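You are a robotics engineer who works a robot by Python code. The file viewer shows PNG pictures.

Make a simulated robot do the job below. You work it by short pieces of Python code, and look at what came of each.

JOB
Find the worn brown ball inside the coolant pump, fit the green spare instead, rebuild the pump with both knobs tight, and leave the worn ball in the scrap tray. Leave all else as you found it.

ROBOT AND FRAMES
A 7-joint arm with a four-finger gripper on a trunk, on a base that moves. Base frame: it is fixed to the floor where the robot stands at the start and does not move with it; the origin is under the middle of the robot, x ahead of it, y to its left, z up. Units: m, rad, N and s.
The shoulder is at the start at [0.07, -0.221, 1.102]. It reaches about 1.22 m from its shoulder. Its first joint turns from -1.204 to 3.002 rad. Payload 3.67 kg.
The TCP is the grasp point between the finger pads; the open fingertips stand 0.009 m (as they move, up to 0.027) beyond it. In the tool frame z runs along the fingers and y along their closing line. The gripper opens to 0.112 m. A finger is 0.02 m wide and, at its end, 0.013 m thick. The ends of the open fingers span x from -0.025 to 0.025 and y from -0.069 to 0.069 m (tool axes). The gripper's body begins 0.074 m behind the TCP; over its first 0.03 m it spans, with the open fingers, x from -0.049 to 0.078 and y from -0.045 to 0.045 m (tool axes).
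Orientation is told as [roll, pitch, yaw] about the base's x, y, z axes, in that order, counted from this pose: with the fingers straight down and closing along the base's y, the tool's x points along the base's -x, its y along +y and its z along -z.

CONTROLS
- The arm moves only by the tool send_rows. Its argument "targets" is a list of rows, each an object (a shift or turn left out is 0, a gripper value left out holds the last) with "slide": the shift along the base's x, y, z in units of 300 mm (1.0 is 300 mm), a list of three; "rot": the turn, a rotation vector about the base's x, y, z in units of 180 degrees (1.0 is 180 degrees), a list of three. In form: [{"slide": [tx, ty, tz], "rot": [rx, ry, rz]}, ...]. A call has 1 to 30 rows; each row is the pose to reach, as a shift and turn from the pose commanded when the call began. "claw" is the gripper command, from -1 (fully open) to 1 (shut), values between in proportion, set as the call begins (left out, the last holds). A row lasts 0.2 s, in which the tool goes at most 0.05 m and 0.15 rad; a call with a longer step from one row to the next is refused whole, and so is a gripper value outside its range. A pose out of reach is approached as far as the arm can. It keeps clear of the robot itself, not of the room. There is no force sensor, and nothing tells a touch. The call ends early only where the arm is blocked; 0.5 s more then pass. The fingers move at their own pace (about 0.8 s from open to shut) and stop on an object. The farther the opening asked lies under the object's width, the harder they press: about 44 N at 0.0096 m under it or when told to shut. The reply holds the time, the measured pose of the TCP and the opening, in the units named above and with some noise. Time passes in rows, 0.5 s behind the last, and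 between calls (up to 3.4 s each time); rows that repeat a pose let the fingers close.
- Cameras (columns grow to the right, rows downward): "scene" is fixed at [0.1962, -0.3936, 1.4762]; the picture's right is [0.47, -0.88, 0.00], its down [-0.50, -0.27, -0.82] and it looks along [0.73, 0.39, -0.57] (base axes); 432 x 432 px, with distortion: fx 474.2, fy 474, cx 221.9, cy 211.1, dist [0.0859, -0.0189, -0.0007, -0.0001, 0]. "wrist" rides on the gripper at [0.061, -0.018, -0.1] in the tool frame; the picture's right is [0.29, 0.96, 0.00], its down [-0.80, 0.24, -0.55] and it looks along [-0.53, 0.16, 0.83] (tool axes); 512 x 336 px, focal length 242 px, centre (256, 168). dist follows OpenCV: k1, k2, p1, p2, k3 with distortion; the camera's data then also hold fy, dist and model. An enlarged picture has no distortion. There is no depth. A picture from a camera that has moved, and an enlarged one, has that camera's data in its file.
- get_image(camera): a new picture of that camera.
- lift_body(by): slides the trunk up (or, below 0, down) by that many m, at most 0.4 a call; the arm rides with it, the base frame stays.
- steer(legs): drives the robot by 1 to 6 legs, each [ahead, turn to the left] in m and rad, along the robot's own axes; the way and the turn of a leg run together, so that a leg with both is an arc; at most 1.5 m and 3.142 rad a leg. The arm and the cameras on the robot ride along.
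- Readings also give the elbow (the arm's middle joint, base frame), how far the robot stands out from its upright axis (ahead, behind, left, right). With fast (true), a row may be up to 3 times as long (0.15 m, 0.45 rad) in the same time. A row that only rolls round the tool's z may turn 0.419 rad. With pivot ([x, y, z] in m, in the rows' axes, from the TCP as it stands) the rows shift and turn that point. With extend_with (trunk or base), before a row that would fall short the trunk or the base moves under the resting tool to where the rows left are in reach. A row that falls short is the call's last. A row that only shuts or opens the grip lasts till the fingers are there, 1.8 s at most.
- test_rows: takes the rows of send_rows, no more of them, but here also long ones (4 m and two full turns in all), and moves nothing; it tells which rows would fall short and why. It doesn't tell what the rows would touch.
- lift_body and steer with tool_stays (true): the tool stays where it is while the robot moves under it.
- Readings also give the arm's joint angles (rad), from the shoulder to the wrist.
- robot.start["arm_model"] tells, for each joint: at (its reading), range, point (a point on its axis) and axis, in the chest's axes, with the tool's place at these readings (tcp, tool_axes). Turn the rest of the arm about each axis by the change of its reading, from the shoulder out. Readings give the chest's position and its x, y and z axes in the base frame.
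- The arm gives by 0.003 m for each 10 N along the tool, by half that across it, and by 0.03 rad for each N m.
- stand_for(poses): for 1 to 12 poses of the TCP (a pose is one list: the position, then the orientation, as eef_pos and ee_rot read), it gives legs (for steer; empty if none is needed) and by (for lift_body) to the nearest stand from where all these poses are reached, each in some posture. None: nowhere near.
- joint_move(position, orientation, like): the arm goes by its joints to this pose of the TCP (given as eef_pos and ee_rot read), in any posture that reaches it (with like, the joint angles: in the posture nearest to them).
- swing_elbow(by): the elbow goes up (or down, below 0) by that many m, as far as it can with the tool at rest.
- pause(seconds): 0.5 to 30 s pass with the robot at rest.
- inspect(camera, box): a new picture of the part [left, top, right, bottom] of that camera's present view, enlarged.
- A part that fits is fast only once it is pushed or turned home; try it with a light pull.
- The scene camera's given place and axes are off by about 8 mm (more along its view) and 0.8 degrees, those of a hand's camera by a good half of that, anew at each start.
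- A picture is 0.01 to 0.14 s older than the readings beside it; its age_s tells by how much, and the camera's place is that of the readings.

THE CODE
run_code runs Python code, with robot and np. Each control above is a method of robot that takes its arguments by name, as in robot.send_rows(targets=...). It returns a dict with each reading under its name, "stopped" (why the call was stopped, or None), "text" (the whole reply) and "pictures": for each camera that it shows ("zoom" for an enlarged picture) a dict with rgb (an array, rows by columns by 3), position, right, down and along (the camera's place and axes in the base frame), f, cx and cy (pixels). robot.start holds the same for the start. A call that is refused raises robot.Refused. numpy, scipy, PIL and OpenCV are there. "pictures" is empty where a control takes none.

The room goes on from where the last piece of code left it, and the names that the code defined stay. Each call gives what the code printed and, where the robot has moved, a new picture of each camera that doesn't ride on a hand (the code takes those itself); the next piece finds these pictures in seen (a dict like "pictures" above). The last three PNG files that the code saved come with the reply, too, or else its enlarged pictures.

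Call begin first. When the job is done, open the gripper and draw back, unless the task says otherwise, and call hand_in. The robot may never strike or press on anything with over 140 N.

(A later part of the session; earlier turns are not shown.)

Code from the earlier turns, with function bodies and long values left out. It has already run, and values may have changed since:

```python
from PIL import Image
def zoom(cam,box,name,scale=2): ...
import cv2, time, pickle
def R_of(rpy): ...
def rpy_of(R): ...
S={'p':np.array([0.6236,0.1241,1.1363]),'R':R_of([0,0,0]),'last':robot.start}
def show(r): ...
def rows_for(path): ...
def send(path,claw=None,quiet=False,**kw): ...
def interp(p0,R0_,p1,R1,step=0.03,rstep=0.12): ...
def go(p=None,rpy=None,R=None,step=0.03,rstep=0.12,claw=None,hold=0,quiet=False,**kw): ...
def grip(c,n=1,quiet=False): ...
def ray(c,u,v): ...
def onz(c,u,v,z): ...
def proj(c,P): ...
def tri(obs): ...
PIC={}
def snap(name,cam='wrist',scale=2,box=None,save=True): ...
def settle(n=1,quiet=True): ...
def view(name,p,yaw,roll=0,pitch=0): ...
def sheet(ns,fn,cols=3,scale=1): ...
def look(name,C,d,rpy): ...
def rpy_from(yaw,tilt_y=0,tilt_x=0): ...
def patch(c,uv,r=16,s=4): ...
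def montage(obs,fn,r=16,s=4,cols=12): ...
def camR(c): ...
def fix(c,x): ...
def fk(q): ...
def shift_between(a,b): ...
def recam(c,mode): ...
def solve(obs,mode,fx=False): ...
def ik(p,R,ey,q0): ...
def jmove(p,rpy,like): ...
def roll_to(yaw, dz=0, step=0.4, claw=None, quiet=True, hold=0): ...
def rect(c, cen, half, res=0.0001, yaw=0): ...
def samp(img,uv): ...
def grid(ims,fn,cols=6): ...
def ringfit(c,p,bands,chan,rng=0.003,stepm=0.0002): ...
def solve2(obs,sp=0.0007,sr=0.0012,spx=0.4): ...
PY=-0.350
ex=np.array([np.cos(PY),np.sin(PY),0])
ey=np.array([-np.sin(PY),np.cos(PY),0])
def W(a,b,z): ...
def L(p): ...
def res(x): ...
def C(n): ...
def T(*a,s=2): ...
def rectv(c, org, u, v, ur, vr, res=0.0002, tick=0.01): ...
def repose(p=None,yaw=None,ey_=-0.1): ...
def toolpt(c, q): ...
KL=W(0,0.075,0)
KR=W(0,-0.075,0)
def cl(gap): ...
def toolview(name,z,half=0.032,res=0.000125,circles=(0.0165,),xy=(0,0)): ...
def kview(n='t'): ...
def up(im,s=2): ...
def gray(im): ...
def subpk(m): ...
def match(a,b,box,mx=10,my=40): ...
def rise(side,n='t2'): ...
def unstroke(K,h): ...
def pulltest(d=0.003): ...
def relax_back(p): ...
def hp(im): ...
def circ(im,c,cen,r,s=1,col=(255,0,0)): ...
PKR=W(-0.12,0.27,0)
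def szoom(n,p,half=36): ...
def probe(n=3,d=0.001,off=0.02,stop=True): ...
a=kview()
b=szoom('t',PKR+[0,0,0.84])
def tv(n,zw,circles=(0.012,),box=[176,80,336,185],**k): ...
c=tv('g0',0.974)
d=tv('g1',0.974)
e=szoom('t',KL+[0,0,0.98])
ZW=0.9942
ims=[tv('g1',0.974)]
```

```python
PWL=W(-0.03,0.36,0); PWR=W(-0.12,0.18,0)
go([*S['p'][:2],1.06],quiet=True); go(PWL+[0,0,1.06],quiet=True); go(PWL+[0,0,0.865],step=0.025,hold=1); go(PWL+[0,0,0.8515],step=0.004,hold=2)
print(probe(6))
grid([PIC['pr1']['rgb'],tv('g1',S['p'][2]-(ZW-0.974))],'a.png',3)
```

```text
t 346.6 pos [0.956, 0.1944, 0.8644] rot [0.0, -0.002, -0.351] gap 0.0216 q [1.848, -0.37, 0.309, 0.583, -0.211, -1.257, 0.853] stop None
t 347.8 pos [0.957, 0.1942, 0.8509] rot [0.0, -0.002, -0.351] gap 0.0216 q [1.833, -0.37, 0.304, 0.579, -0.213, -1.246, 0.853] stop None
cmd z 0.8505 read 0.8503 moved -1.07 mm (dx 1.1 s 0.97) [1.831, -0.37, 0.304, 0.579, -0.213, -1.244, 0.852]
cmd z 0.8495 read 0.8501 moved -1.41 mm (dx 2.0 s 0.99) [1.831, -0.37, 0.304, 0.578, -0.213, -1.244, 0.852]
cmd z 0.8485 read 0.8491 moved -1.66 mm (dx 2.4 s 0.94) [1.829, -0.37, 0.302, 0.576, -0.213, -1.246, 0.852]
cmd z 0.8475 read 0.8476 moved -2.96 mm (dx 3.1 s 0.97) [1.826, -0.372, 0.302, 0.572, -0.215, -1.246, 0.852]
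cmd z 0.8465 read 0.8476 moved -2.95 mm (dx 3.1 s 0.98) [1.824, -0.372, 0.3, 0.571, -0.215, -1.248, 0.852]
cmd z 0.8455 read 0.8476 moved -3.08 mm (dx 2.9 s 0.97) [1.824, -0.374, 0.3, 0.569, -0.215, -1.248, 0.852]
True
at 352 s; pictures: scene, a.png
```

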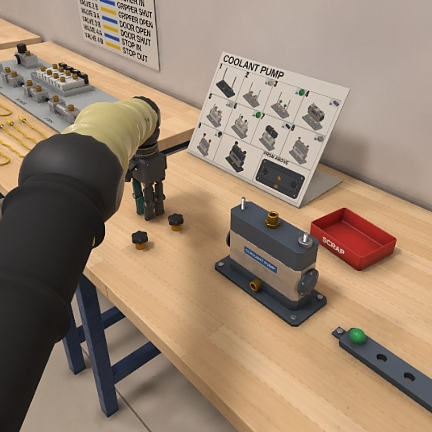

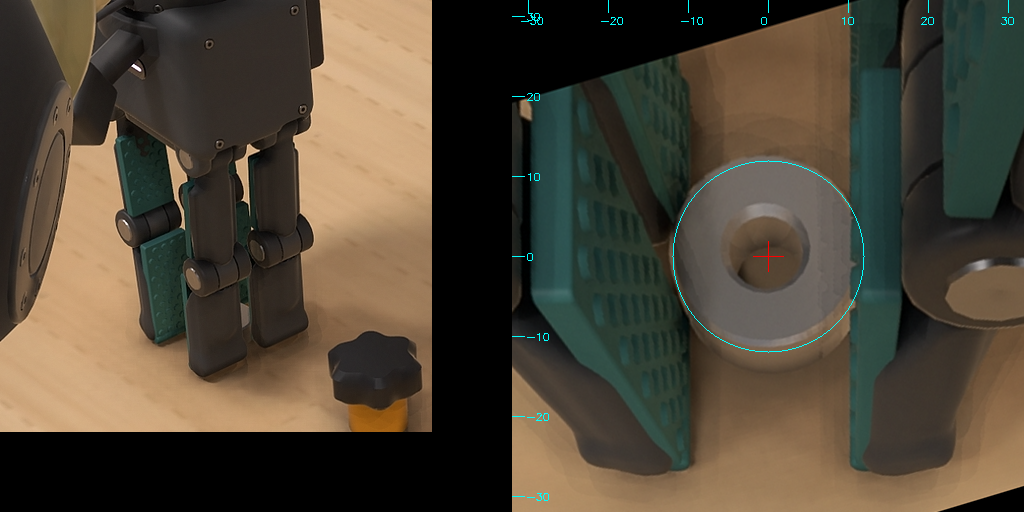

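```python
ZT=0.820
go(PWL+[0,0,0.8482],hold=2,quiet=True); grip(cl(0.030),2,True); grip(cl(0.040),1,True)
go(PWL+[0,0,0.88],step=0.008,hold=1,quiet=True); a=tv('g1',ZT+0.008)
go(PWL+[0,0,1.06],quiet=True); go(KR+[0,0,1.06],quiet=True); repose(ey_=-0.1)
go(KR+[0,0,1.02],step=0.012,hold=2); go(KR+[0,0,0.998],step=0.006,hold=2)
grid([a,tv('g1',0.974)],'a.png',3)
```

```text
t 363.0 pos [0.8366, -0.2245, 1.0598] rot [0.002, -0.003, -0.348] gap 0.0396 q [2.47, -0.251, -0.311, 1.485, 0.44, -1.084, 0.035] stop None
elbow [0.4126, -0.1048, 1.4775]
t 364.4 pos [0.8367, -0.2246, 1.0201] rot [0.002, -0.001, -0.348] gap 0.0396 q [2.44, -0.223, -0.267, 1.51, 0.405, -1.011, 0.058] stop None
t 365.7 pos [0.8353, -0.2254, 0.9984] rot [0.002, -0.001, -0.348] gap 0.0396 q [2.419, -0.22, -0.26, 1.522, 0.408, -0.977, 0.054] stop None
at 366 s; pictures: scene, a.png
```

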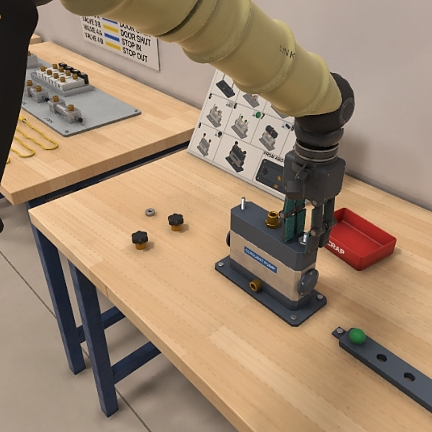

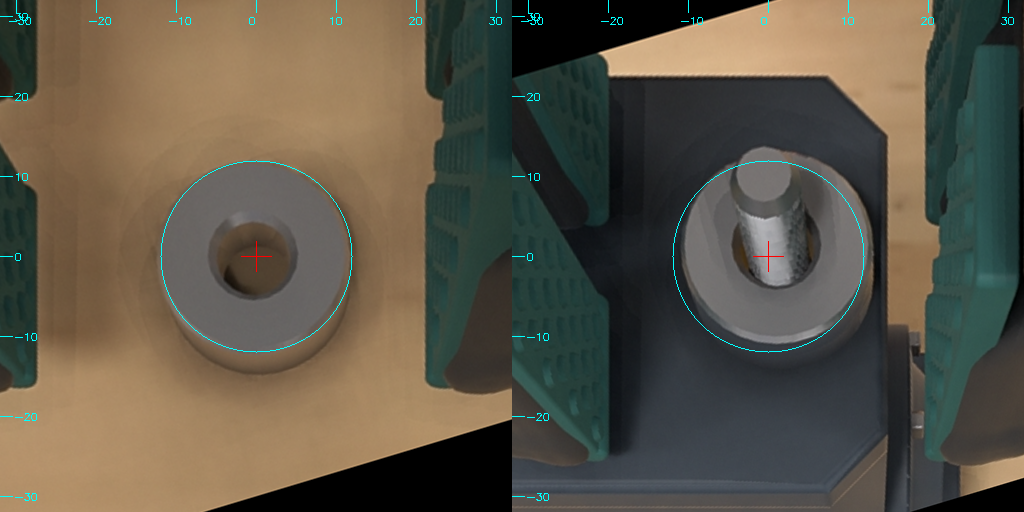

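```python
go(KR+[0,0,ZW]-0.001*ey+0.0008*ex,hold=2); ims=[tv('g1',0.974)]
r=grip(cl(0.016),3); ims.append(tv('g1',0.974))
assert 0.019<r['finger_gap']<0.025
go(S['p']+[0,0,0.008],step=0.002,hold=1,quiet=True); go([*S['p'][:2],1.035],step=0.005,hold=1)
snap('wR',box=[176,80,336,185],save=False); ims.append(toolview('wR',ZW-0.974,circles=(0.012,)))
go([*S['p'][:2],1.06],quiet=True); go(PWR+[0,0,1.06],quiet=True); go(PWR+[0,0,0.865],step=0.025,hold=1); go(PWR+[0,0,0.8505],step=0.004,hold=2)
print(probe(5))
ims.append(PIC['pr1']['rgb'])
grid(ims,'a.png',2)
```

```text
t 366.5 pos [0.838, -0.2243, 0.9938] rot [0.002, -0.001, -0.348] gap 0.0396 q [2.414, -0.218, -0.26, 1.522, 0.408, -0.972, 0.052] stop None
t 367.4 pos [0.8382, -0.2245, 0.9935] rot [0.002, -0.001, -0.348] gap 0.0213 q [2.414, -0.218, -0.26, 1.52, 0.408, -0.972, 0.052] stop None
t 370.3 pos [0.8368, -0.2257, 1.0354] rot [0.002, -0.001, -0.348] gap 0.0213 q [2.456, -0.216, -0.265, 1.499, 0.393, -1.033, 0.065] stop None
t 375.7 pos [0.8109, 0.0568, 0.8653] rot [0.002, -0.001, -0.348] gap 0.0213 q [2.276, -0.241, 0.274, 1.47, -0.08, -0.784, 0.764] stop None
t 376.9 pos [0.8107, 0.0561, 0.8525] rot [0.002, -0.001, -0.348] gap 0.0213 q [2.258, -0.244, 0.269, 1.47, -0.08, -0.766, 0.764] stop None
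cmd z 0.8495 read 0.8502 moved -1.67 mm (dx 1.2 s 0.97) [2.255, -0.244, 0.269, 1.47, -0.082, -0.764, 0.764]
cmd z 0.8485 read 0.8491 moved -2.69 mm (dx 2.1 s 0.98) [2.253, -0.244, 0.267, 1.468, -0.082, -0.763, 0.764]
cmd z 0.8475 read 0.8491 moved -2.65 mm (dx 2.2 s 0.97) [2.253, -0.244, 0.267, 1.468, -0.082, -0.764, 0.764]
cmd z 0.8465 read 0.8490 moved -2.66 mm (dx 2.1 s 0.97) [2.253, -0.246, 0.267, 1.468, -0.082, -0.764, 0.764]
True
at 380 s; pictures: scene, a.png
```

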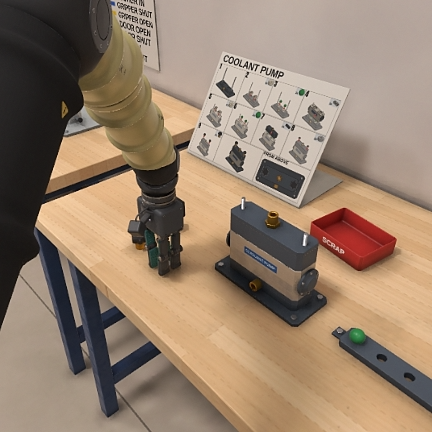

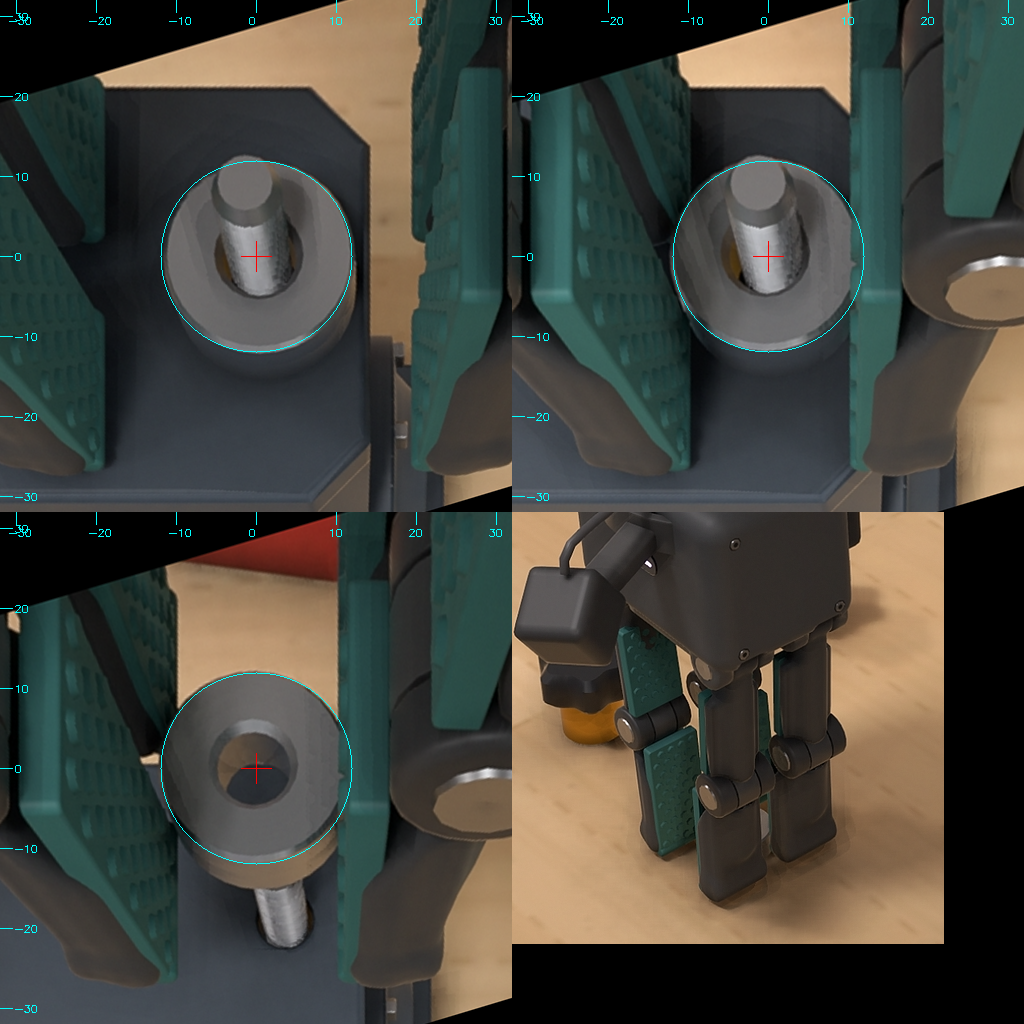

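```python
go(PWR+[0,0,0.8485],hold=2,quiet=True); grip(cl(0.030),2,True); grip(cl(0.040),1,True)
go(PWR+[0,0,0.88],step=0.008,hold=1,quiet=True); a=tv('g1',ZT+0.008)
go(PWR+[0,0,1.07],quiet=True); go(W(0,0,1.07),quiet=True,claw=cl(0.08)); YC=PY-np.pi/2; roll_to(YC); repose(ey_=-0.1)
go(W(0,0,1.03),step=0.015,hold=2)
b=tv('g0',0.9896,circles=(0.01,))
ZC=0.960
go(W(0,0,ZC),step=0.01,hold=2)
snap('cv0',save=False); c=tv('g1',0.9896,circles=(0.01,),box=[156,120,356,250]); d=szoom('t',W(0,0,0.96),half=60)
grid([a,b,c,d,PIC['cv0']['rgb']],'a.png',3)
```

```text
t 388.9 pos [0.862, -0.154, 1.0691] rot [0.002, 0.004, -1.917] gap 0.0796 q [2.456, -0.25, -0.19, 1.384, 0.351, -1.119, 1.766] stop None
elbow [0.4202, -0.1025, 1.4716]
t 390.0 pos [0.862, -0.1523, 1.0297] rot [0.002, 0.002, -1.917] gap 0.0796 q [2.426, -0.222, -0.143, 1.412, 0.304, -1.045, 1.796] stop None
t 391.9 pos [0.8631, -0.1534, 0.9609] rot [0.002, 0.002, -1.917] gap 0.0796 q [2.356, -0.216, -0.131, 1.443, 0.309, -0.942, 1.792] stop None
at 392 s; pictures: scene, a.png
```

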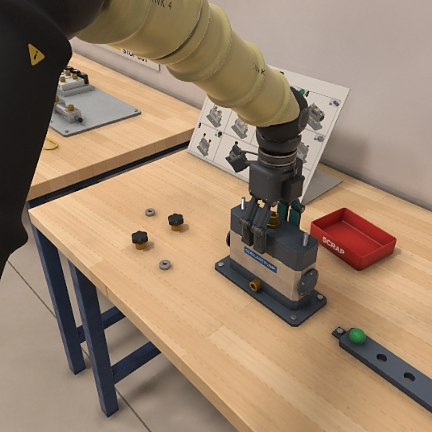

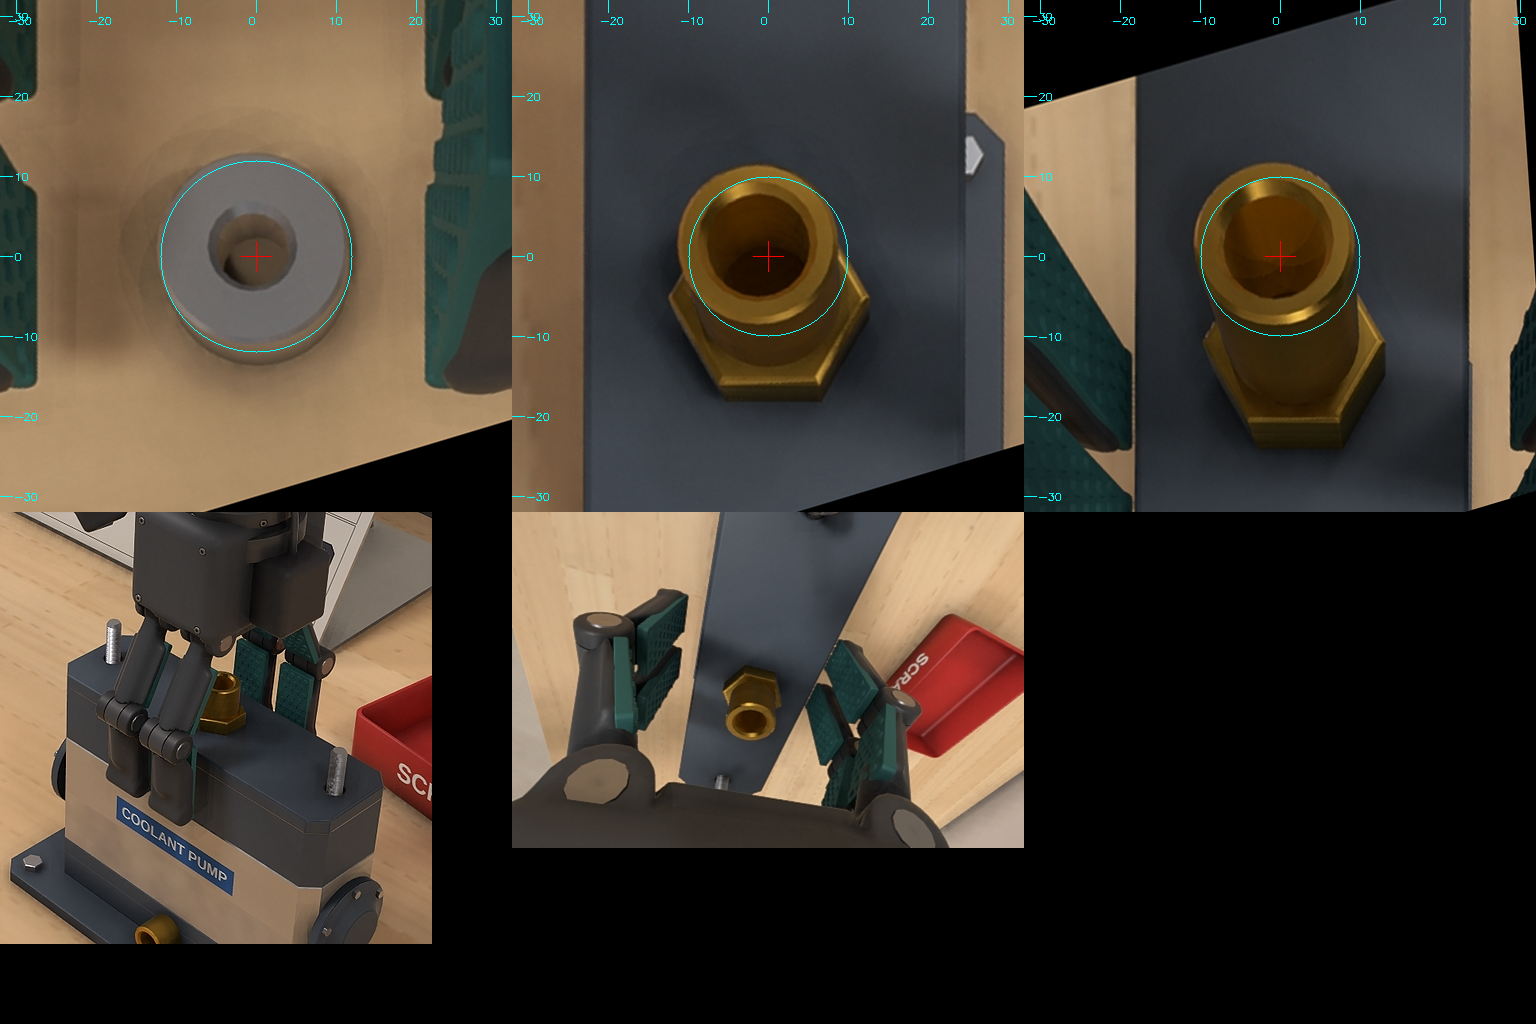

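```python
def tdir():
    R=S['R']; return -R[:,1],-R[:,0]   # picture right, up in world
def nudge(right,upp,dz=0,hold=2):
    u,v=tdir(); return go(S['p']+u*right/1000+v*upp/1000+[0,0,dz/1000],hold=hold)
nudge(-0.5,1.0)
PCOV=S['p'].copy()
r=grip(1,3)
def nozview(n): 
    snap(n,box=[156,120,356,250],save=False); return toolview(n,ZC-0.9896,circles=(0.01,))
ims=[nozview('cv1')]; snap('cv1f',save=False)
go(PCOV+[0,0,0.004],step=0.002,hold=1); go(PCOV+[0,0,0.012],step=0.002,hold=2)
ims+=[nozview('cv2'),szoom('t',W(0,0,0.94),half=60)]
grid(ims,'a.png',3)
```

```text
t 392.7 pos [0.8614, -0.1536, 0.9596] rot [0.002, 0.004, -1.917] gap 0.0796 q [2.358, -0.216, -0.133, 1.445, 0.309, -0.941, 1.791] stop None
t 394.1 pos [0.8618, -0.154, 0.9596] rot [0.0, 0.003, -1.918] gap 0.0562 q [2.358, -0.215, -0.133, 1.445, 0.309, -0.941, 1.791] stop None
t 394.9 pos [0.8636, -0.1556, 0.9613] rot [0.0, 0.003, -1.918] gap 0.0562 q [2.36, -0.215, -0.133, 1.445, 0.309, -0.942, 1.791] stop None
t 396.1 pos [0.8629, -0.1561, 0.9712] rot [0.002, 0.003, -1.918] gap 0.0562 q [2.37, -0.216, -0.134, 1.443, 0.307, -0.955, 1.791] stop None
at 396 s; pictures: scene, a.png
```

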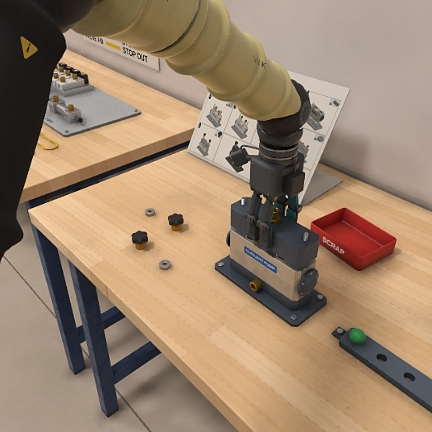

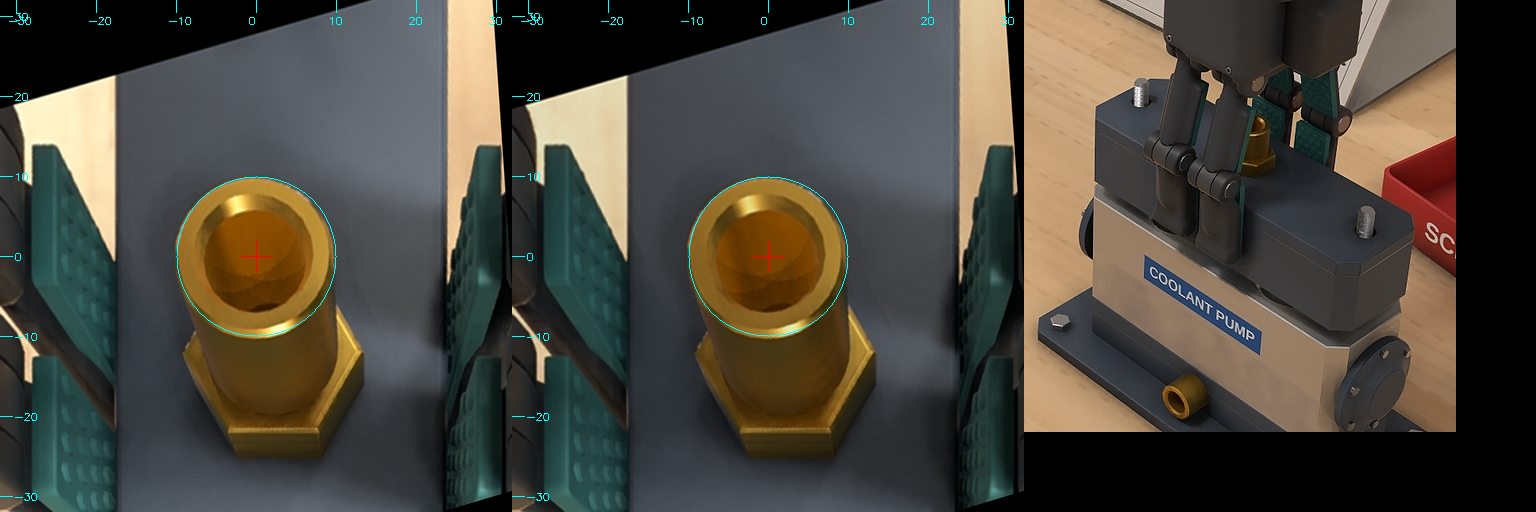

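```python
BOXP=[215,150,335,270]
ims=[]
for h in (0.035,0.058,0.070):
    go(PCOV+[0,0,h],step=0.003,hold=2); ims.append(snap('cvh%d'%(h*1000),cam='scene',box=BOXP,save=False)['rgb'])
    snap('cvw%d'%(h*1000),save=False)
go(PCOV+[0,0,0.11],step=0.008,hold=2)
ims.append(nozview('cv3')); ims.append(szoom('t',W(0,0,0.94),half=45))
grid(ims,'a.png',3)
```

```text
t 398.3 pos [0.8634, -0.1549, 0.9945] rot [0.002, 0.003, -1.918] gap 0.0562 q [2.395, -0.218, -0.136, 1.435, 0.305, -0.988, 1.792] stop None
t 400.4 pos [0.8629, -0.1556, 1.0196] rot [0.002, 0.003, -1.918] gap 0.0562 q [2.419, -0.216, -0.141, 1.422, 0.302, -1.025, 1.794] stop None
t 401.7 pos [0.8628, -0.1552, 1.0312] rot [0.002, 0.003, -1.918] gap 0.0562 q [2.429, -0.216, -0.143, 1.414, 0.3, -1.044, 1.796] stop None
t 403.4 pos [0.8625, -0.1549, 1.0693] rot [0.002, 0.003, -1.918] gap 0.0562 q [2.463, -0.216, -0.148, 1.386, 0.295, -1.107, 1.801] stop None
at 403 s; pictures: scene, a.png
```

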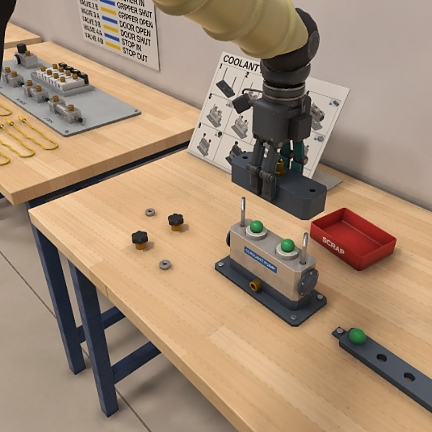

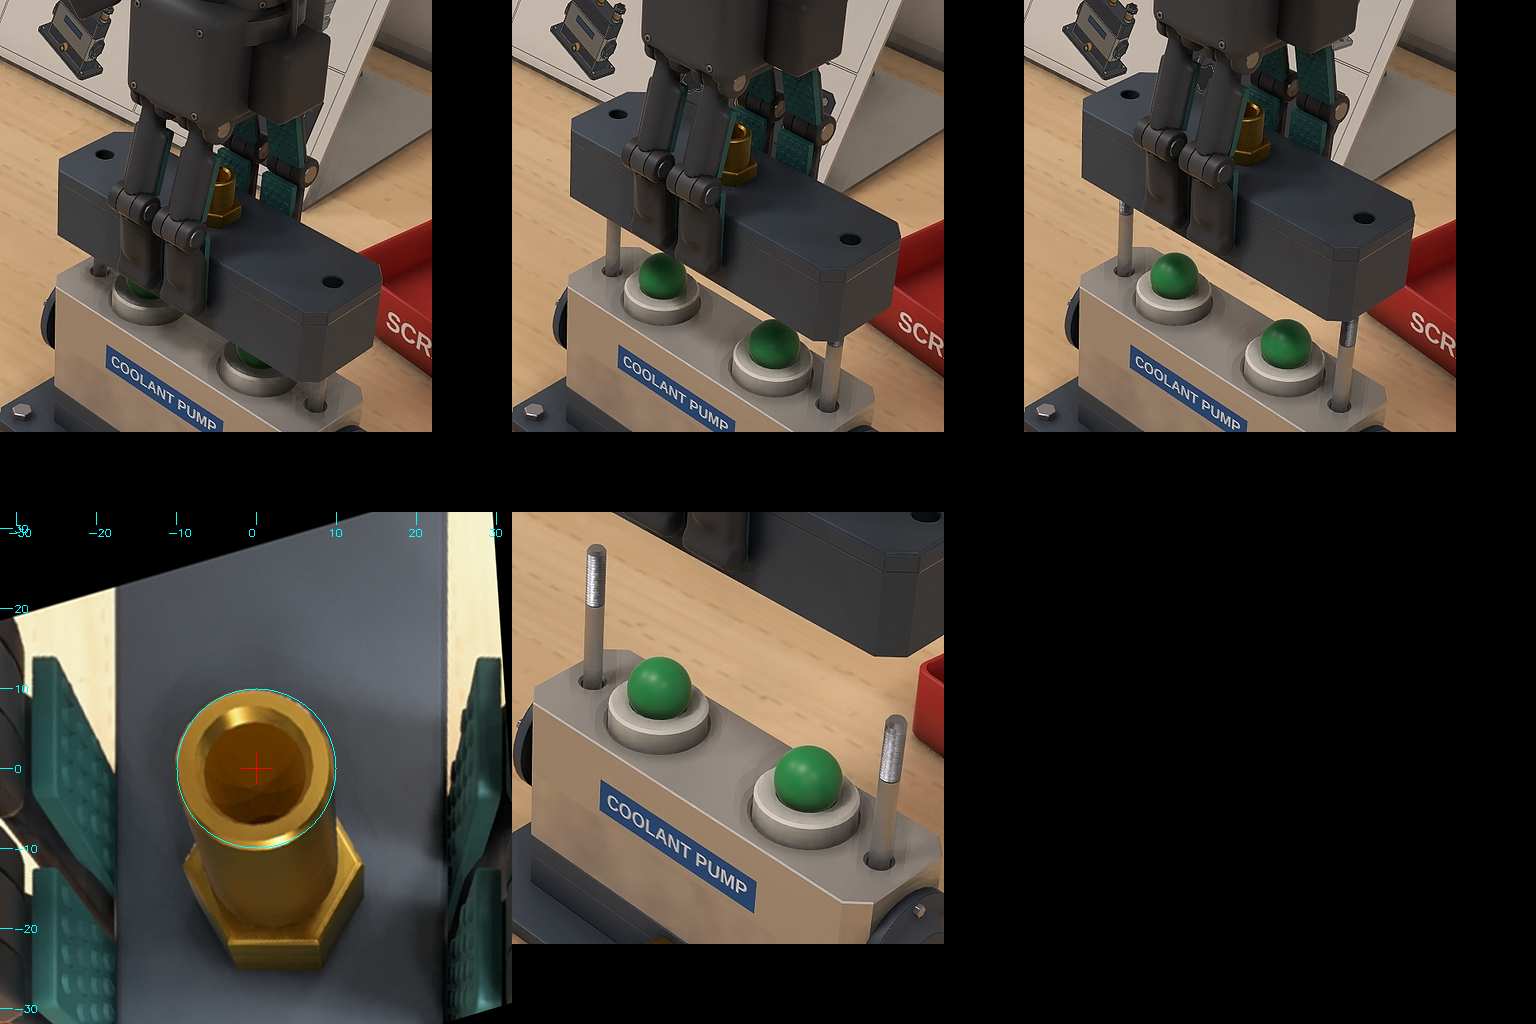

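```python
PKC=W(-0.15,-0.21,0)
print(PKC, robot.test_rows(targets=rows_for([(PKC+[0,0,0.86],S['R'])]))['text'])
go(W(-0.15,0,1.07),step=0.02,quiet=True); go(PKC+[0,0,1.07],step=0.025,hold=1)
snap('t',save=False); a=PIC['t']['rgb']
zc=ZT+(ZC-0.9245); print(zc)
go(PKC+[0,0,zc+0.02],step=0.02,hold=1); go(PKC+[0,0,zc+0.003],step=0.004,hold=2)
snap('t',save=False); b=PIC['t']['rgb']
grid([a,b,snap('t2',cam='scene',save=False)['rgb']],'a.png',3)
```

```text
[ 0.6493 -0.3001  0.    ] every row is in reach
t 407.9 pos [0.6496, -0.2993, 1.0703] rot [0.002, 0.003, -1.918] gap 0.0562 q [2.812, -0.007, -0.166, 1.972, 0.082, -0.843, 1.709] stop None
0.8554999999999999
t 410.5 pos [0.6491, -0.3009, 0.8755] rot [0.002, 0.003, -1.918] gap 0.0562 q [2.527, 0.04, -0.14, 2.049, 0.108, -0.478, 1.684] stop None
t 411.9 pos [0.6504, -0.3005, 0.8577] rot [0.002, 0.003, -1.918] gap 0.0562 q [2.498, 0.044, -0.134, 2.046, 0.113, -0.452, 1.682] stop None
at 412 s; pictures: scene, a.png
```

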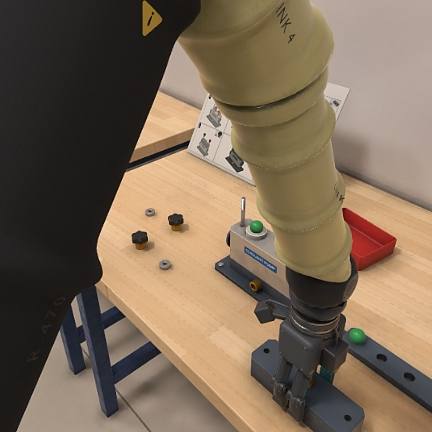

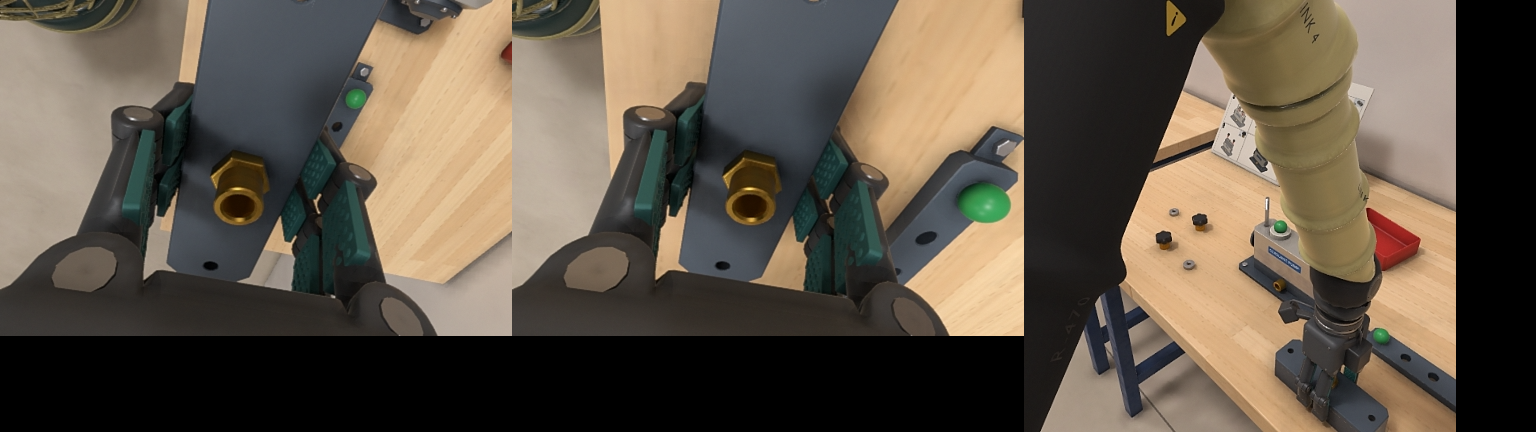

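```python
ok=probe(7); print(ok)
assert ok
ZCP=S['p'][2]+0.002
go(PKC+[0,0,ZCP],hold=2); grip(cl(0.066),2,True); grip(cl(0.08),1,True)
a=nozview('cv4')
go(PKC+[0,0,0.93],step=0.01,quiet=True); go(PKC+[0,0,1.07],quiet=True)
grip(-1,1,True)
go(W(-0.10,0.0,1.08),quiet=True); roll_to(PY); repose(ey_=-0.1); settle(2)
snap('u0',box=[166,50,346,168],save=False)
go(W(-0.14,0.03,1.01),hold=2); snap('u1',box=[130,70,350,215],save=False)
szoom('u2',W(0,0,0.94),half=40)
grid([a,PIC['u0']['rgb'],PIC['u1']['rgb'],PIC['u2']['rgb']],'a.png',2)
```

```text
cmd z 0.8575 read 0.8562 moved -2.78 mm (dx -3.0 s 0.97) [2.496, 0.044, -0.134, 2.047, 0.113, -0.449, 1.681]
cmd z 0.8565 read 0.8566 moved -3.10 mm (dx -4.3 s 0.96) [2.494, 0.044, -0.134, 2.046, 0.113, -0.449, 1.681]
cmd z 0.8555 read 0.8566 moved -3.02 mm (dx -3.9 s 0.97) [2.494, 0.045, -0.133, 2.046, 0.106, -0.447, 1.688]
cmd z 0.8545 read 0.8565 moved -3.03 mm (dx -5.1 s 0.95) [2.492, 0.045, -0.133, 2.046, 0.106, -0.447, 1.686]
True
t 416.6 pos [0.6496, -0.3002, 0.8568] rot [0.003, 0.003, -1.918] gap 0.0562 q [2.494, 0.044, -0.133, 2.046, 0.108, -0.449, 1.688] stop None
t 427.8 pos [0.7697, -0.1193, 1.08] rot [0.003, 0.001, -0.351] gap 0.1119 q [2.642, -0.225, -0.028, 1.649, 0.255, -1.0, 0.295] stop None
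elbow [0.3444, -0.108, 1.5311]
t 429.7 pos [0.7414, -0.0796, 1.0098] rot [0.001, 0.0, -0.351] gap 0.1119 q [2.609, -0.204, 0.091, 1.749, 0.175, -0.848, 0.417] stop None
at 430 s; pictures: scene, a.png
```

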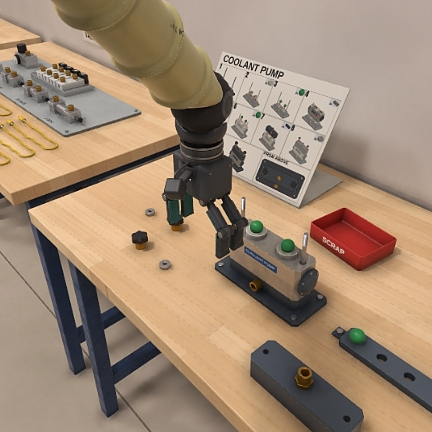

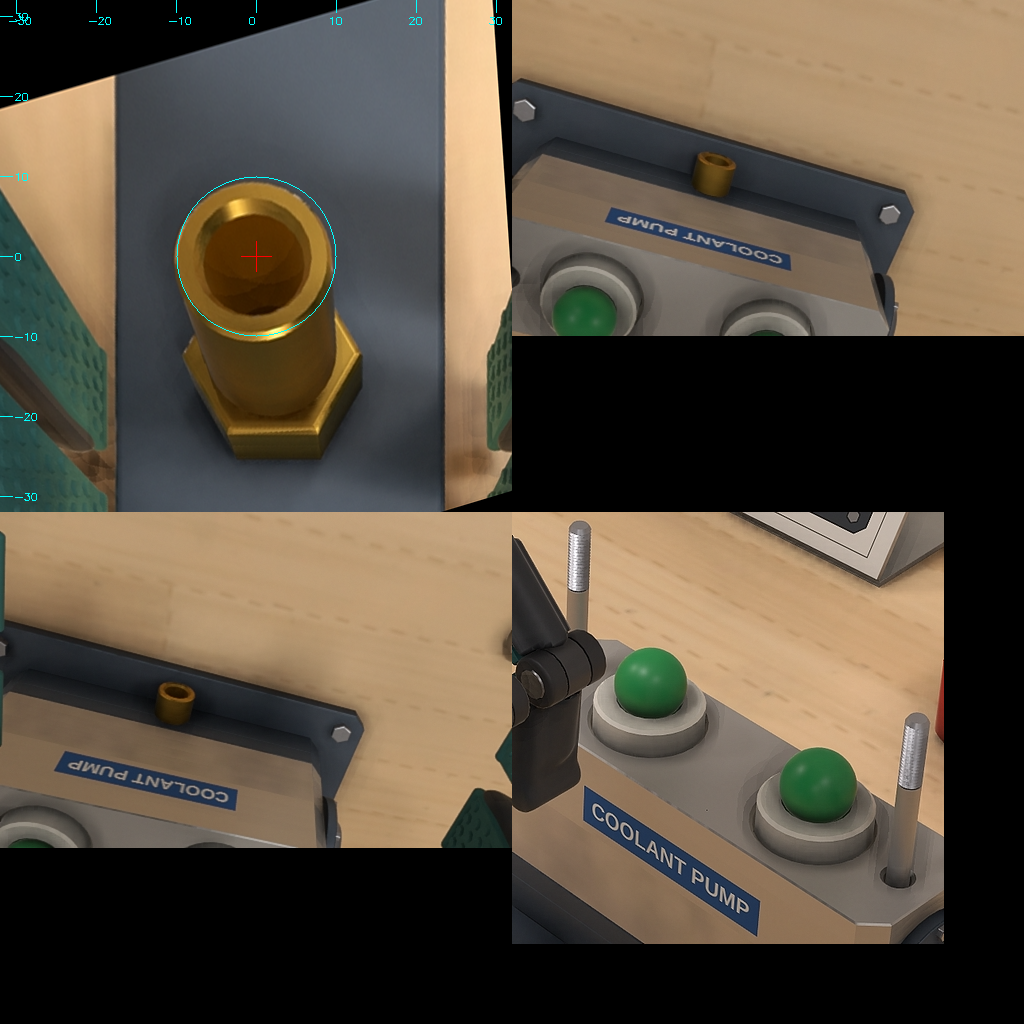

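```python
go(W(-0.08,0.0,1.05),hold=2); snap('u0',box=[146,80,366,224],save=False)
def blob(n,P0,col='g'):
    c=C(n); a=c['rgb'].astype(float)
    m=((a[...,1]-a[...,0]>12)&(a[...,1]-a[...,2]>10)).astype(np.uint8)
    m=cv2.morphologyEx(m,cv2.MORPH_CLOSE,np.ones((5,5),np.uint8))
    nn,l,st,ce=cv2.connectedComponentsWithStats(m); uv=proj(c,P0)
    j=1+np.argmin(np.linalg.norm(ce[1:]-uv,axis=1)+1e4*(st[1:,4]<100)); return (c,*(ce[j]+.5))
for b in (0.04,-0.04):
    p,e=tri([blob('u0',W(0,b,0.945)),blob('u2',W(0,b,0.945))]); print(L(p),e)
ims=[]
for n,s_ in (('u2',2),('u0',2)):
    c=C(n); im=up(c['rgb'],s_)
    for b in (0.04,-0.04):
        for z,r in ((0.9245,0.021),(0.9345,0.021)): circ(im,c,W(0,b,z),r,s_)
    ims.append(im)
grid(ims,'a.png',2)
# gripper outline from the side
szoom('gs',S['p']+[0,0,0.07],half=65); Image.fromarray(up(PIC['gs']['rgb'],2)).save('b.png')
```

```text
t 430.9 pos [0.788, -0.1269, 1.0503] rot [0.001, 0.001, -0.351] gap 0.1119 q [2.581, -0.145, 0.031, 1.62, 0.133, -0.958, 0.379] stop None
[0.0024 0.0406 0.938 ] [0.0003, 0.0003]
[ 0.0014 -0.0385  0.9397] [0.0003, 0.0003]
at 431 s; pictures: scene, b.png
```

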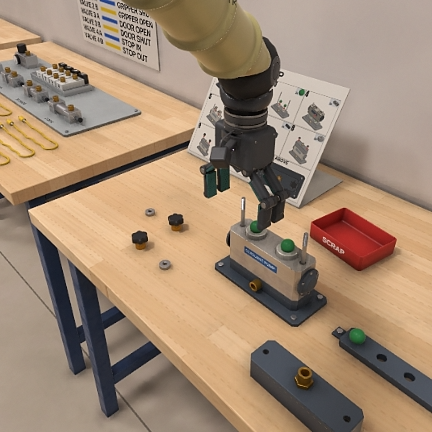

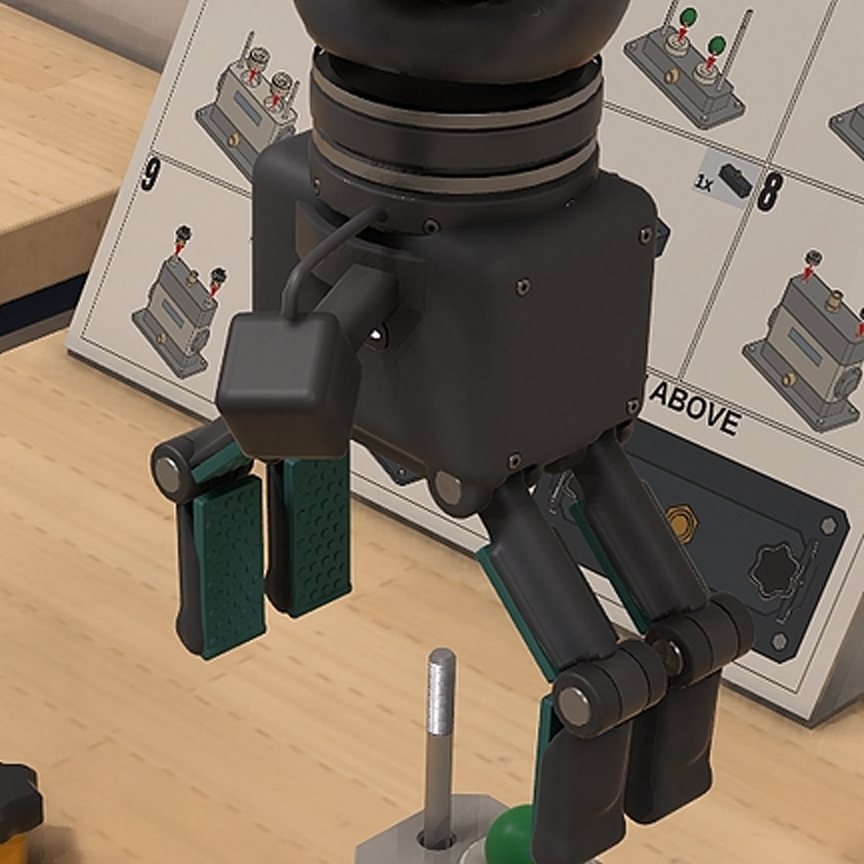

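View /workdir/runs/start0/a.png

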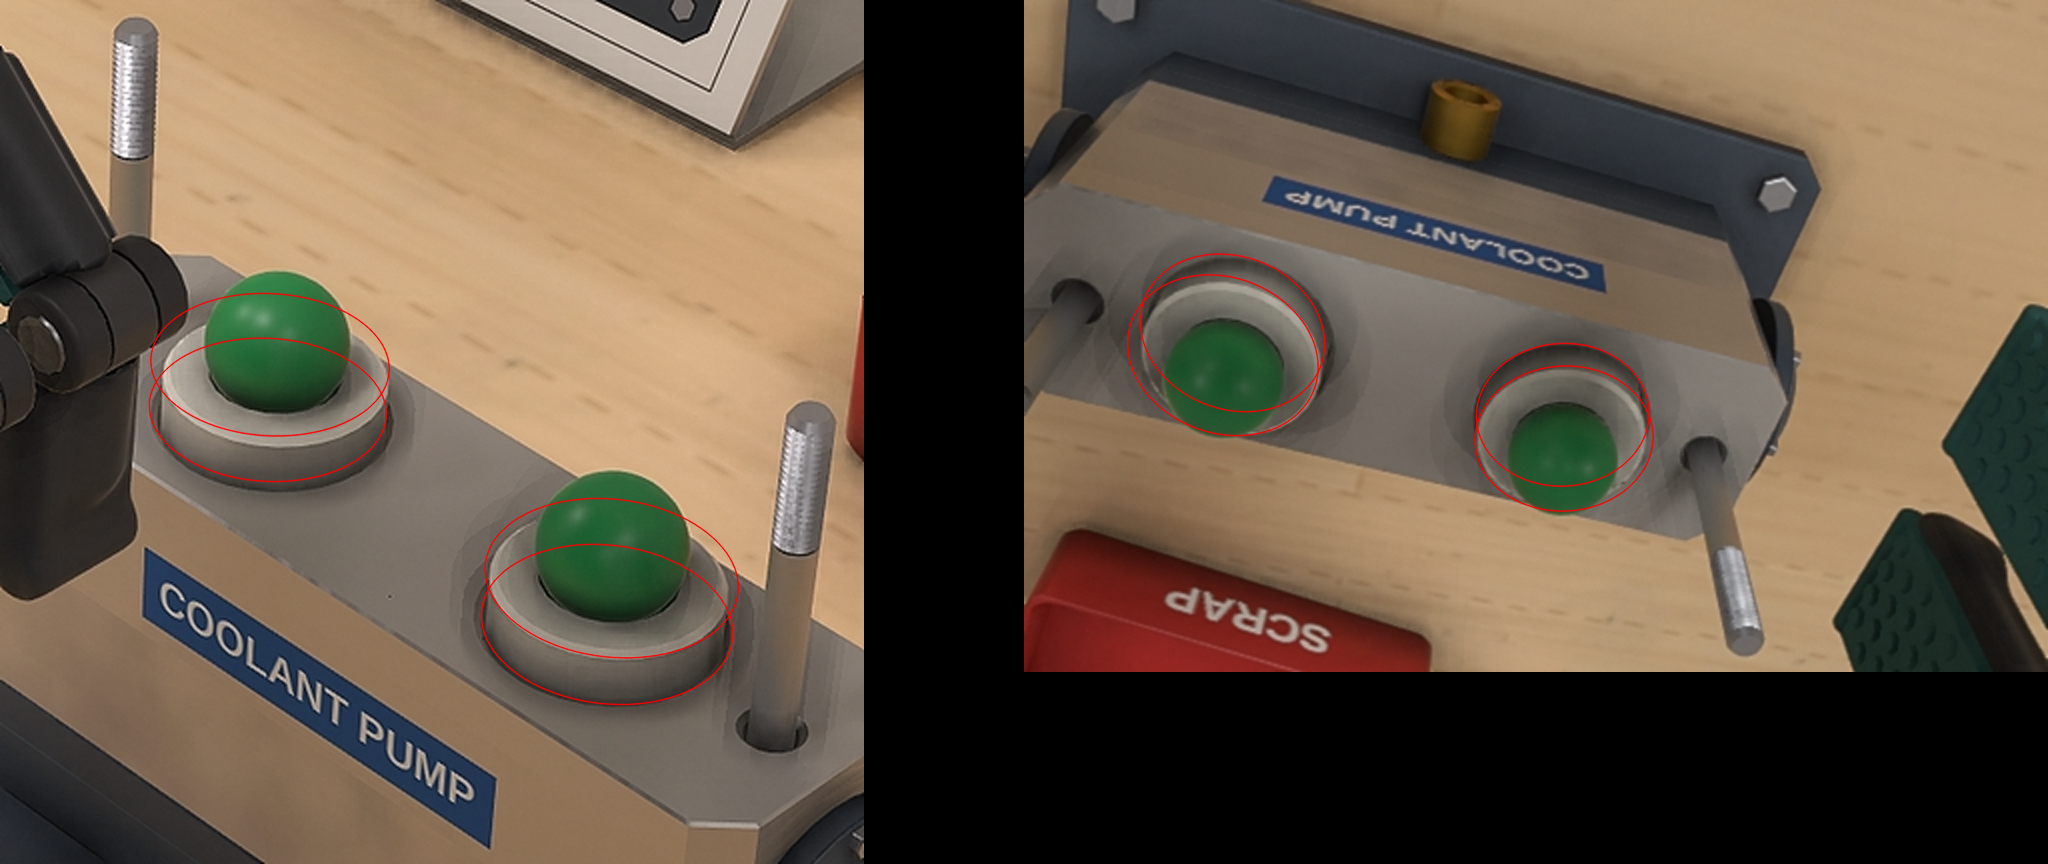

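```python
go(W(-0.08,0,1.07),quiet=True); go(W(0,0,1.07),quiet=True,claw=cl(0.08)); roll_to(YC); repose(ey_=-0.1)
go(W(0,0,1.0),step=0.015,hold=2)
def bodyview(n,zt):
    snap(n,box=[126,10,386,290],save=False); c=C(n)
    im=toolview(n,zt,half=0.064,res=0.00025,circles=()); n0=im.shape[0]//2
    for s_ in (-1,1):
        cv2.circle(im,(n0,n0+s_*160),80,(0,255,255),1)
    return im
a=bodyview('b0',1.0-0.9335)
ZB=0.926
go(W(0,0,ZB),step=0.01,hold=2)
b=bodyview('b1',ZB-0.9335)
grid([a,b,szoom('t',W(0,0,0.95),half=60)],'a.png',3)
```

```text
t 434.1 pos [0.863, -0.1542, 1.0689] rot [0.001, 0.001, -1.922] gap 0.08 q [2.456, -0.251, -0.192, 1.384, 0.353, -1.119, 1.772] stop None
elbow [0.4194, -0.0968, 1.4724]
t 435.8 pos [0.8612, -0.1544, 0.9983] rot [0.001, 0.0, -1.922] gap 0.08 q [2.398, -0.222, -0.14, 1.431, 0.307, -0.997, 1.798] stop None
t 438.0 pos [0.8617, -0.1546, 0.9273] rot [0.001, 0.002, -1.922] gap 0.08 q [2.32, -0.222, -0.134, 1.456, 0.323, -0.894, 1.787] stop None
at 438 s; pictures: scene, a.png
```

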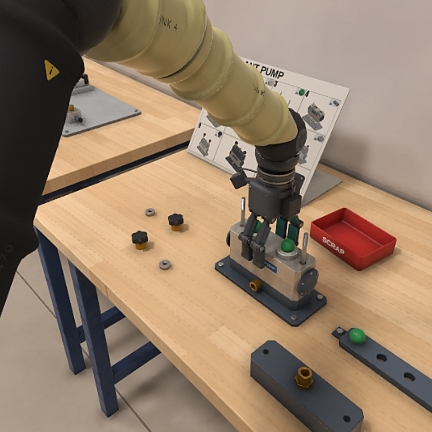

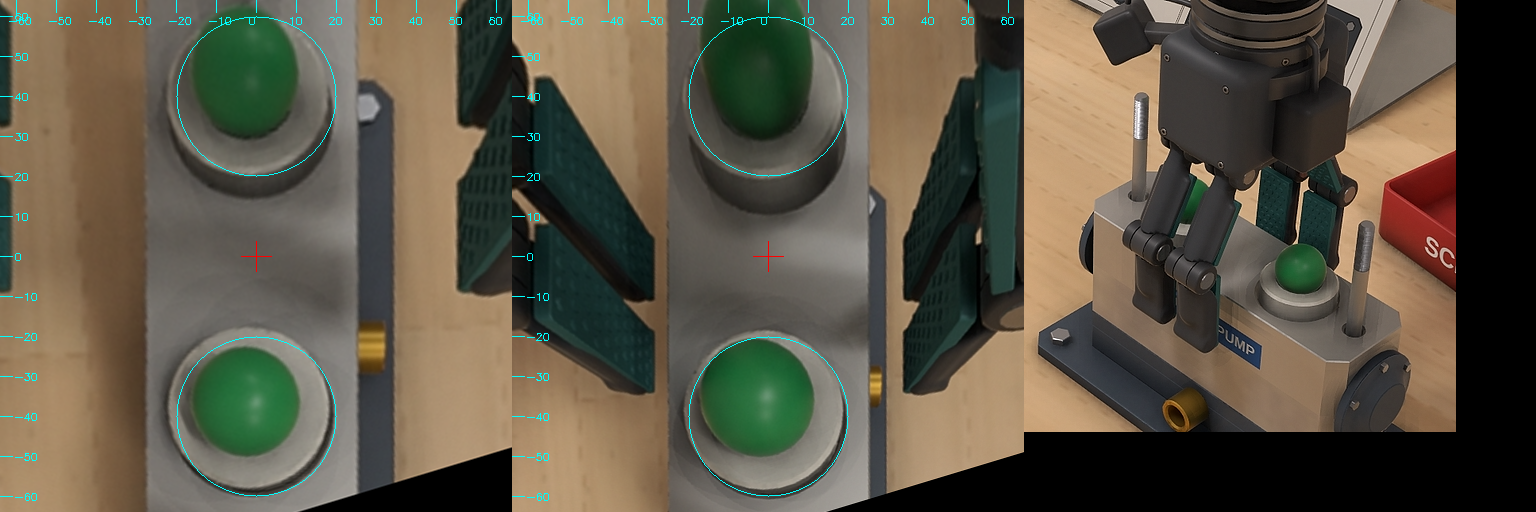

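```python
nudge(-0.8,0.8)
PBOD=S['p'].copy(); print(L(PBOD))
r=grip(1,3); ims=[bodyview('b2',ZB-0.9335)]
go(PBOD+[0,0,0.015],step=0.002,hold=2)
ims+=[bodyview('b3',ZB-0.9335),szoom('t',W(0,0,0.90),half=60)]
grid(ims,'a.png',3)
```

```text
t 438.6 pos [0.8626, -0.1558, 0.9256] rot [0.001, 0.0, -1.922] gap 0.08 q [2.318, -0.22, -0.136, 1.454, 0.323, -0.895, 1.785] stop None
[ 0.0008 -0.0008  0.926 ]
t 439.8 pos [0.8628, -0.1548, 0.9279] rot [-0.001, 0.0, -1.922] gap 0.056 q [2.318, -0.22, -0.136, 1.452, 0.321, -0.899, 1.785] stop None
t 441.9 pos [0.863, -0.1557, 0.9356] rot [-0.004, 0.001, -1.92] gap 0.056 q [2.33, -0.222, -0.138, 1.45, 0.321, -0.913, 1.787] stop None
at 442 s; pictures: scene, a.png
```

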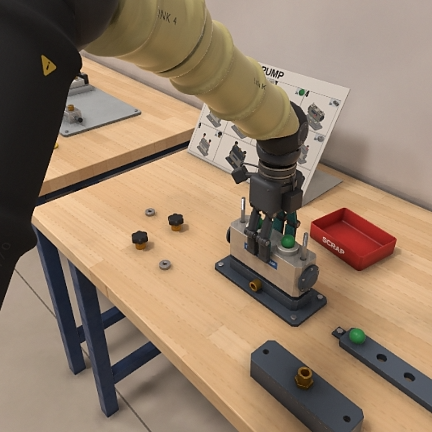

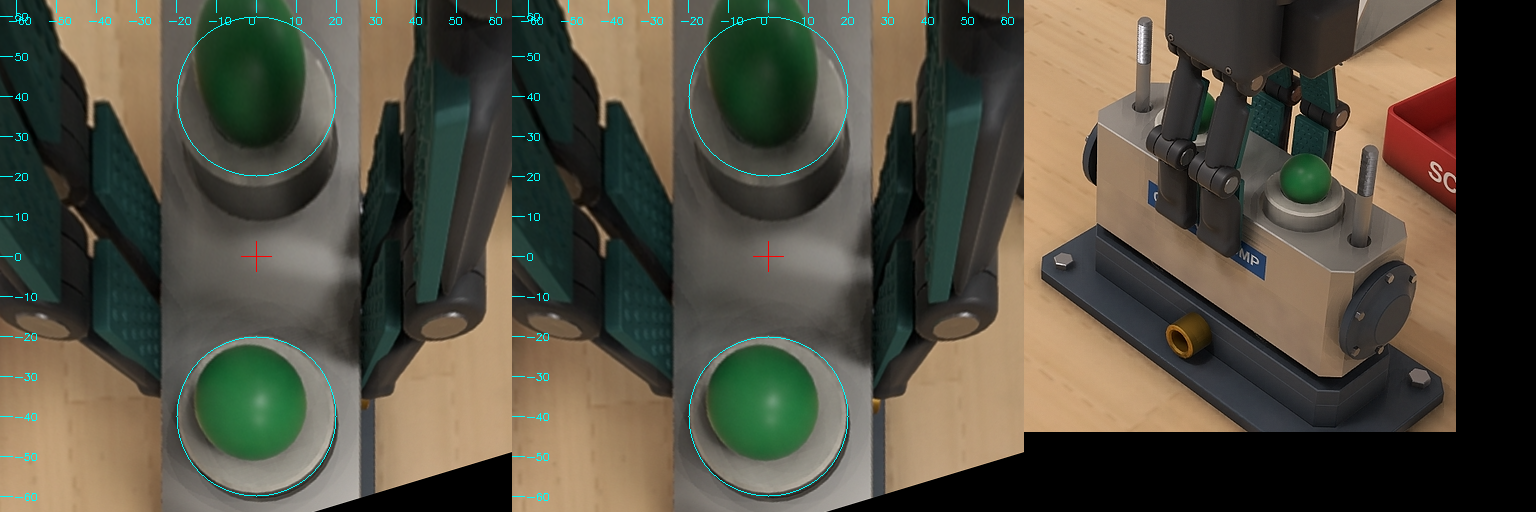

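```python
ims=[]
BOXB=[210,130,340,260]
for h in (0.045,0.085,0.13,0.146,0.175):
    r=go(PBOD+[0,0,h],step=0.004,hold=2); sag=S['p'][2]-r['eef_pos'][2]; print('sag',sag)
    ims.append(snap('bh%d'%round(h*1000),cam='scene',box=BOXB,save=False)['rgb']); snap('bw%d'%round(h*1000),save=False)
    if sag>0.01: break
ims.append(bodyview('b4',ZB-0.9335))
grid(ims,'a.png',3)
```

```text
t 444.8 pos [0.863, -0.1554, 0.9698] rot [-0.002, 0.001, -1.92] gap 0.056 q [2.368, -0.216, -0.134, 1.44, 0.305, -0.96, 1.798] stop None
sag 0.0012000000000000899
t 447.2 pos [0.8632, -0.1554, 1.0094] rot [-0.004, 0.001, -1.92] gap 0.056 q [2.409, -0.216, -0.14, 1.422, 0.3, -1.019, 1.801] stop None
sag 0.0016000000000000458
t 450.2 pos [0.8618, -0.1553, 1.0558] rot [-0.004, 0.001, -1.92] gap 0.056 q [2.452, -0.216, -0.145, 1.396, 0.295, -1.087, 1.806] stop None
sag 0.00019999999999997797
t 451.4 pos [0.8632, -0.1554, 1.0722] rot [-0.004, 0.001, -1.92] gap 0.056 q [2.463, -0.216, -0.148, 1.381, 0.293, -1.115, 1.808] stop None
sag -0.00019999999999997797
t 453.5 pos [0.8627, -0.1561, 1.1] rot [-0.004, 0.001, -1.92] gap 0.056 q [2.485, -0.215, -0.154, 1.354, 0.288, -1.162, 1.812] stop None
sag 0.0009999999999998899
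at 454 s; pictures: scene, a.png
```

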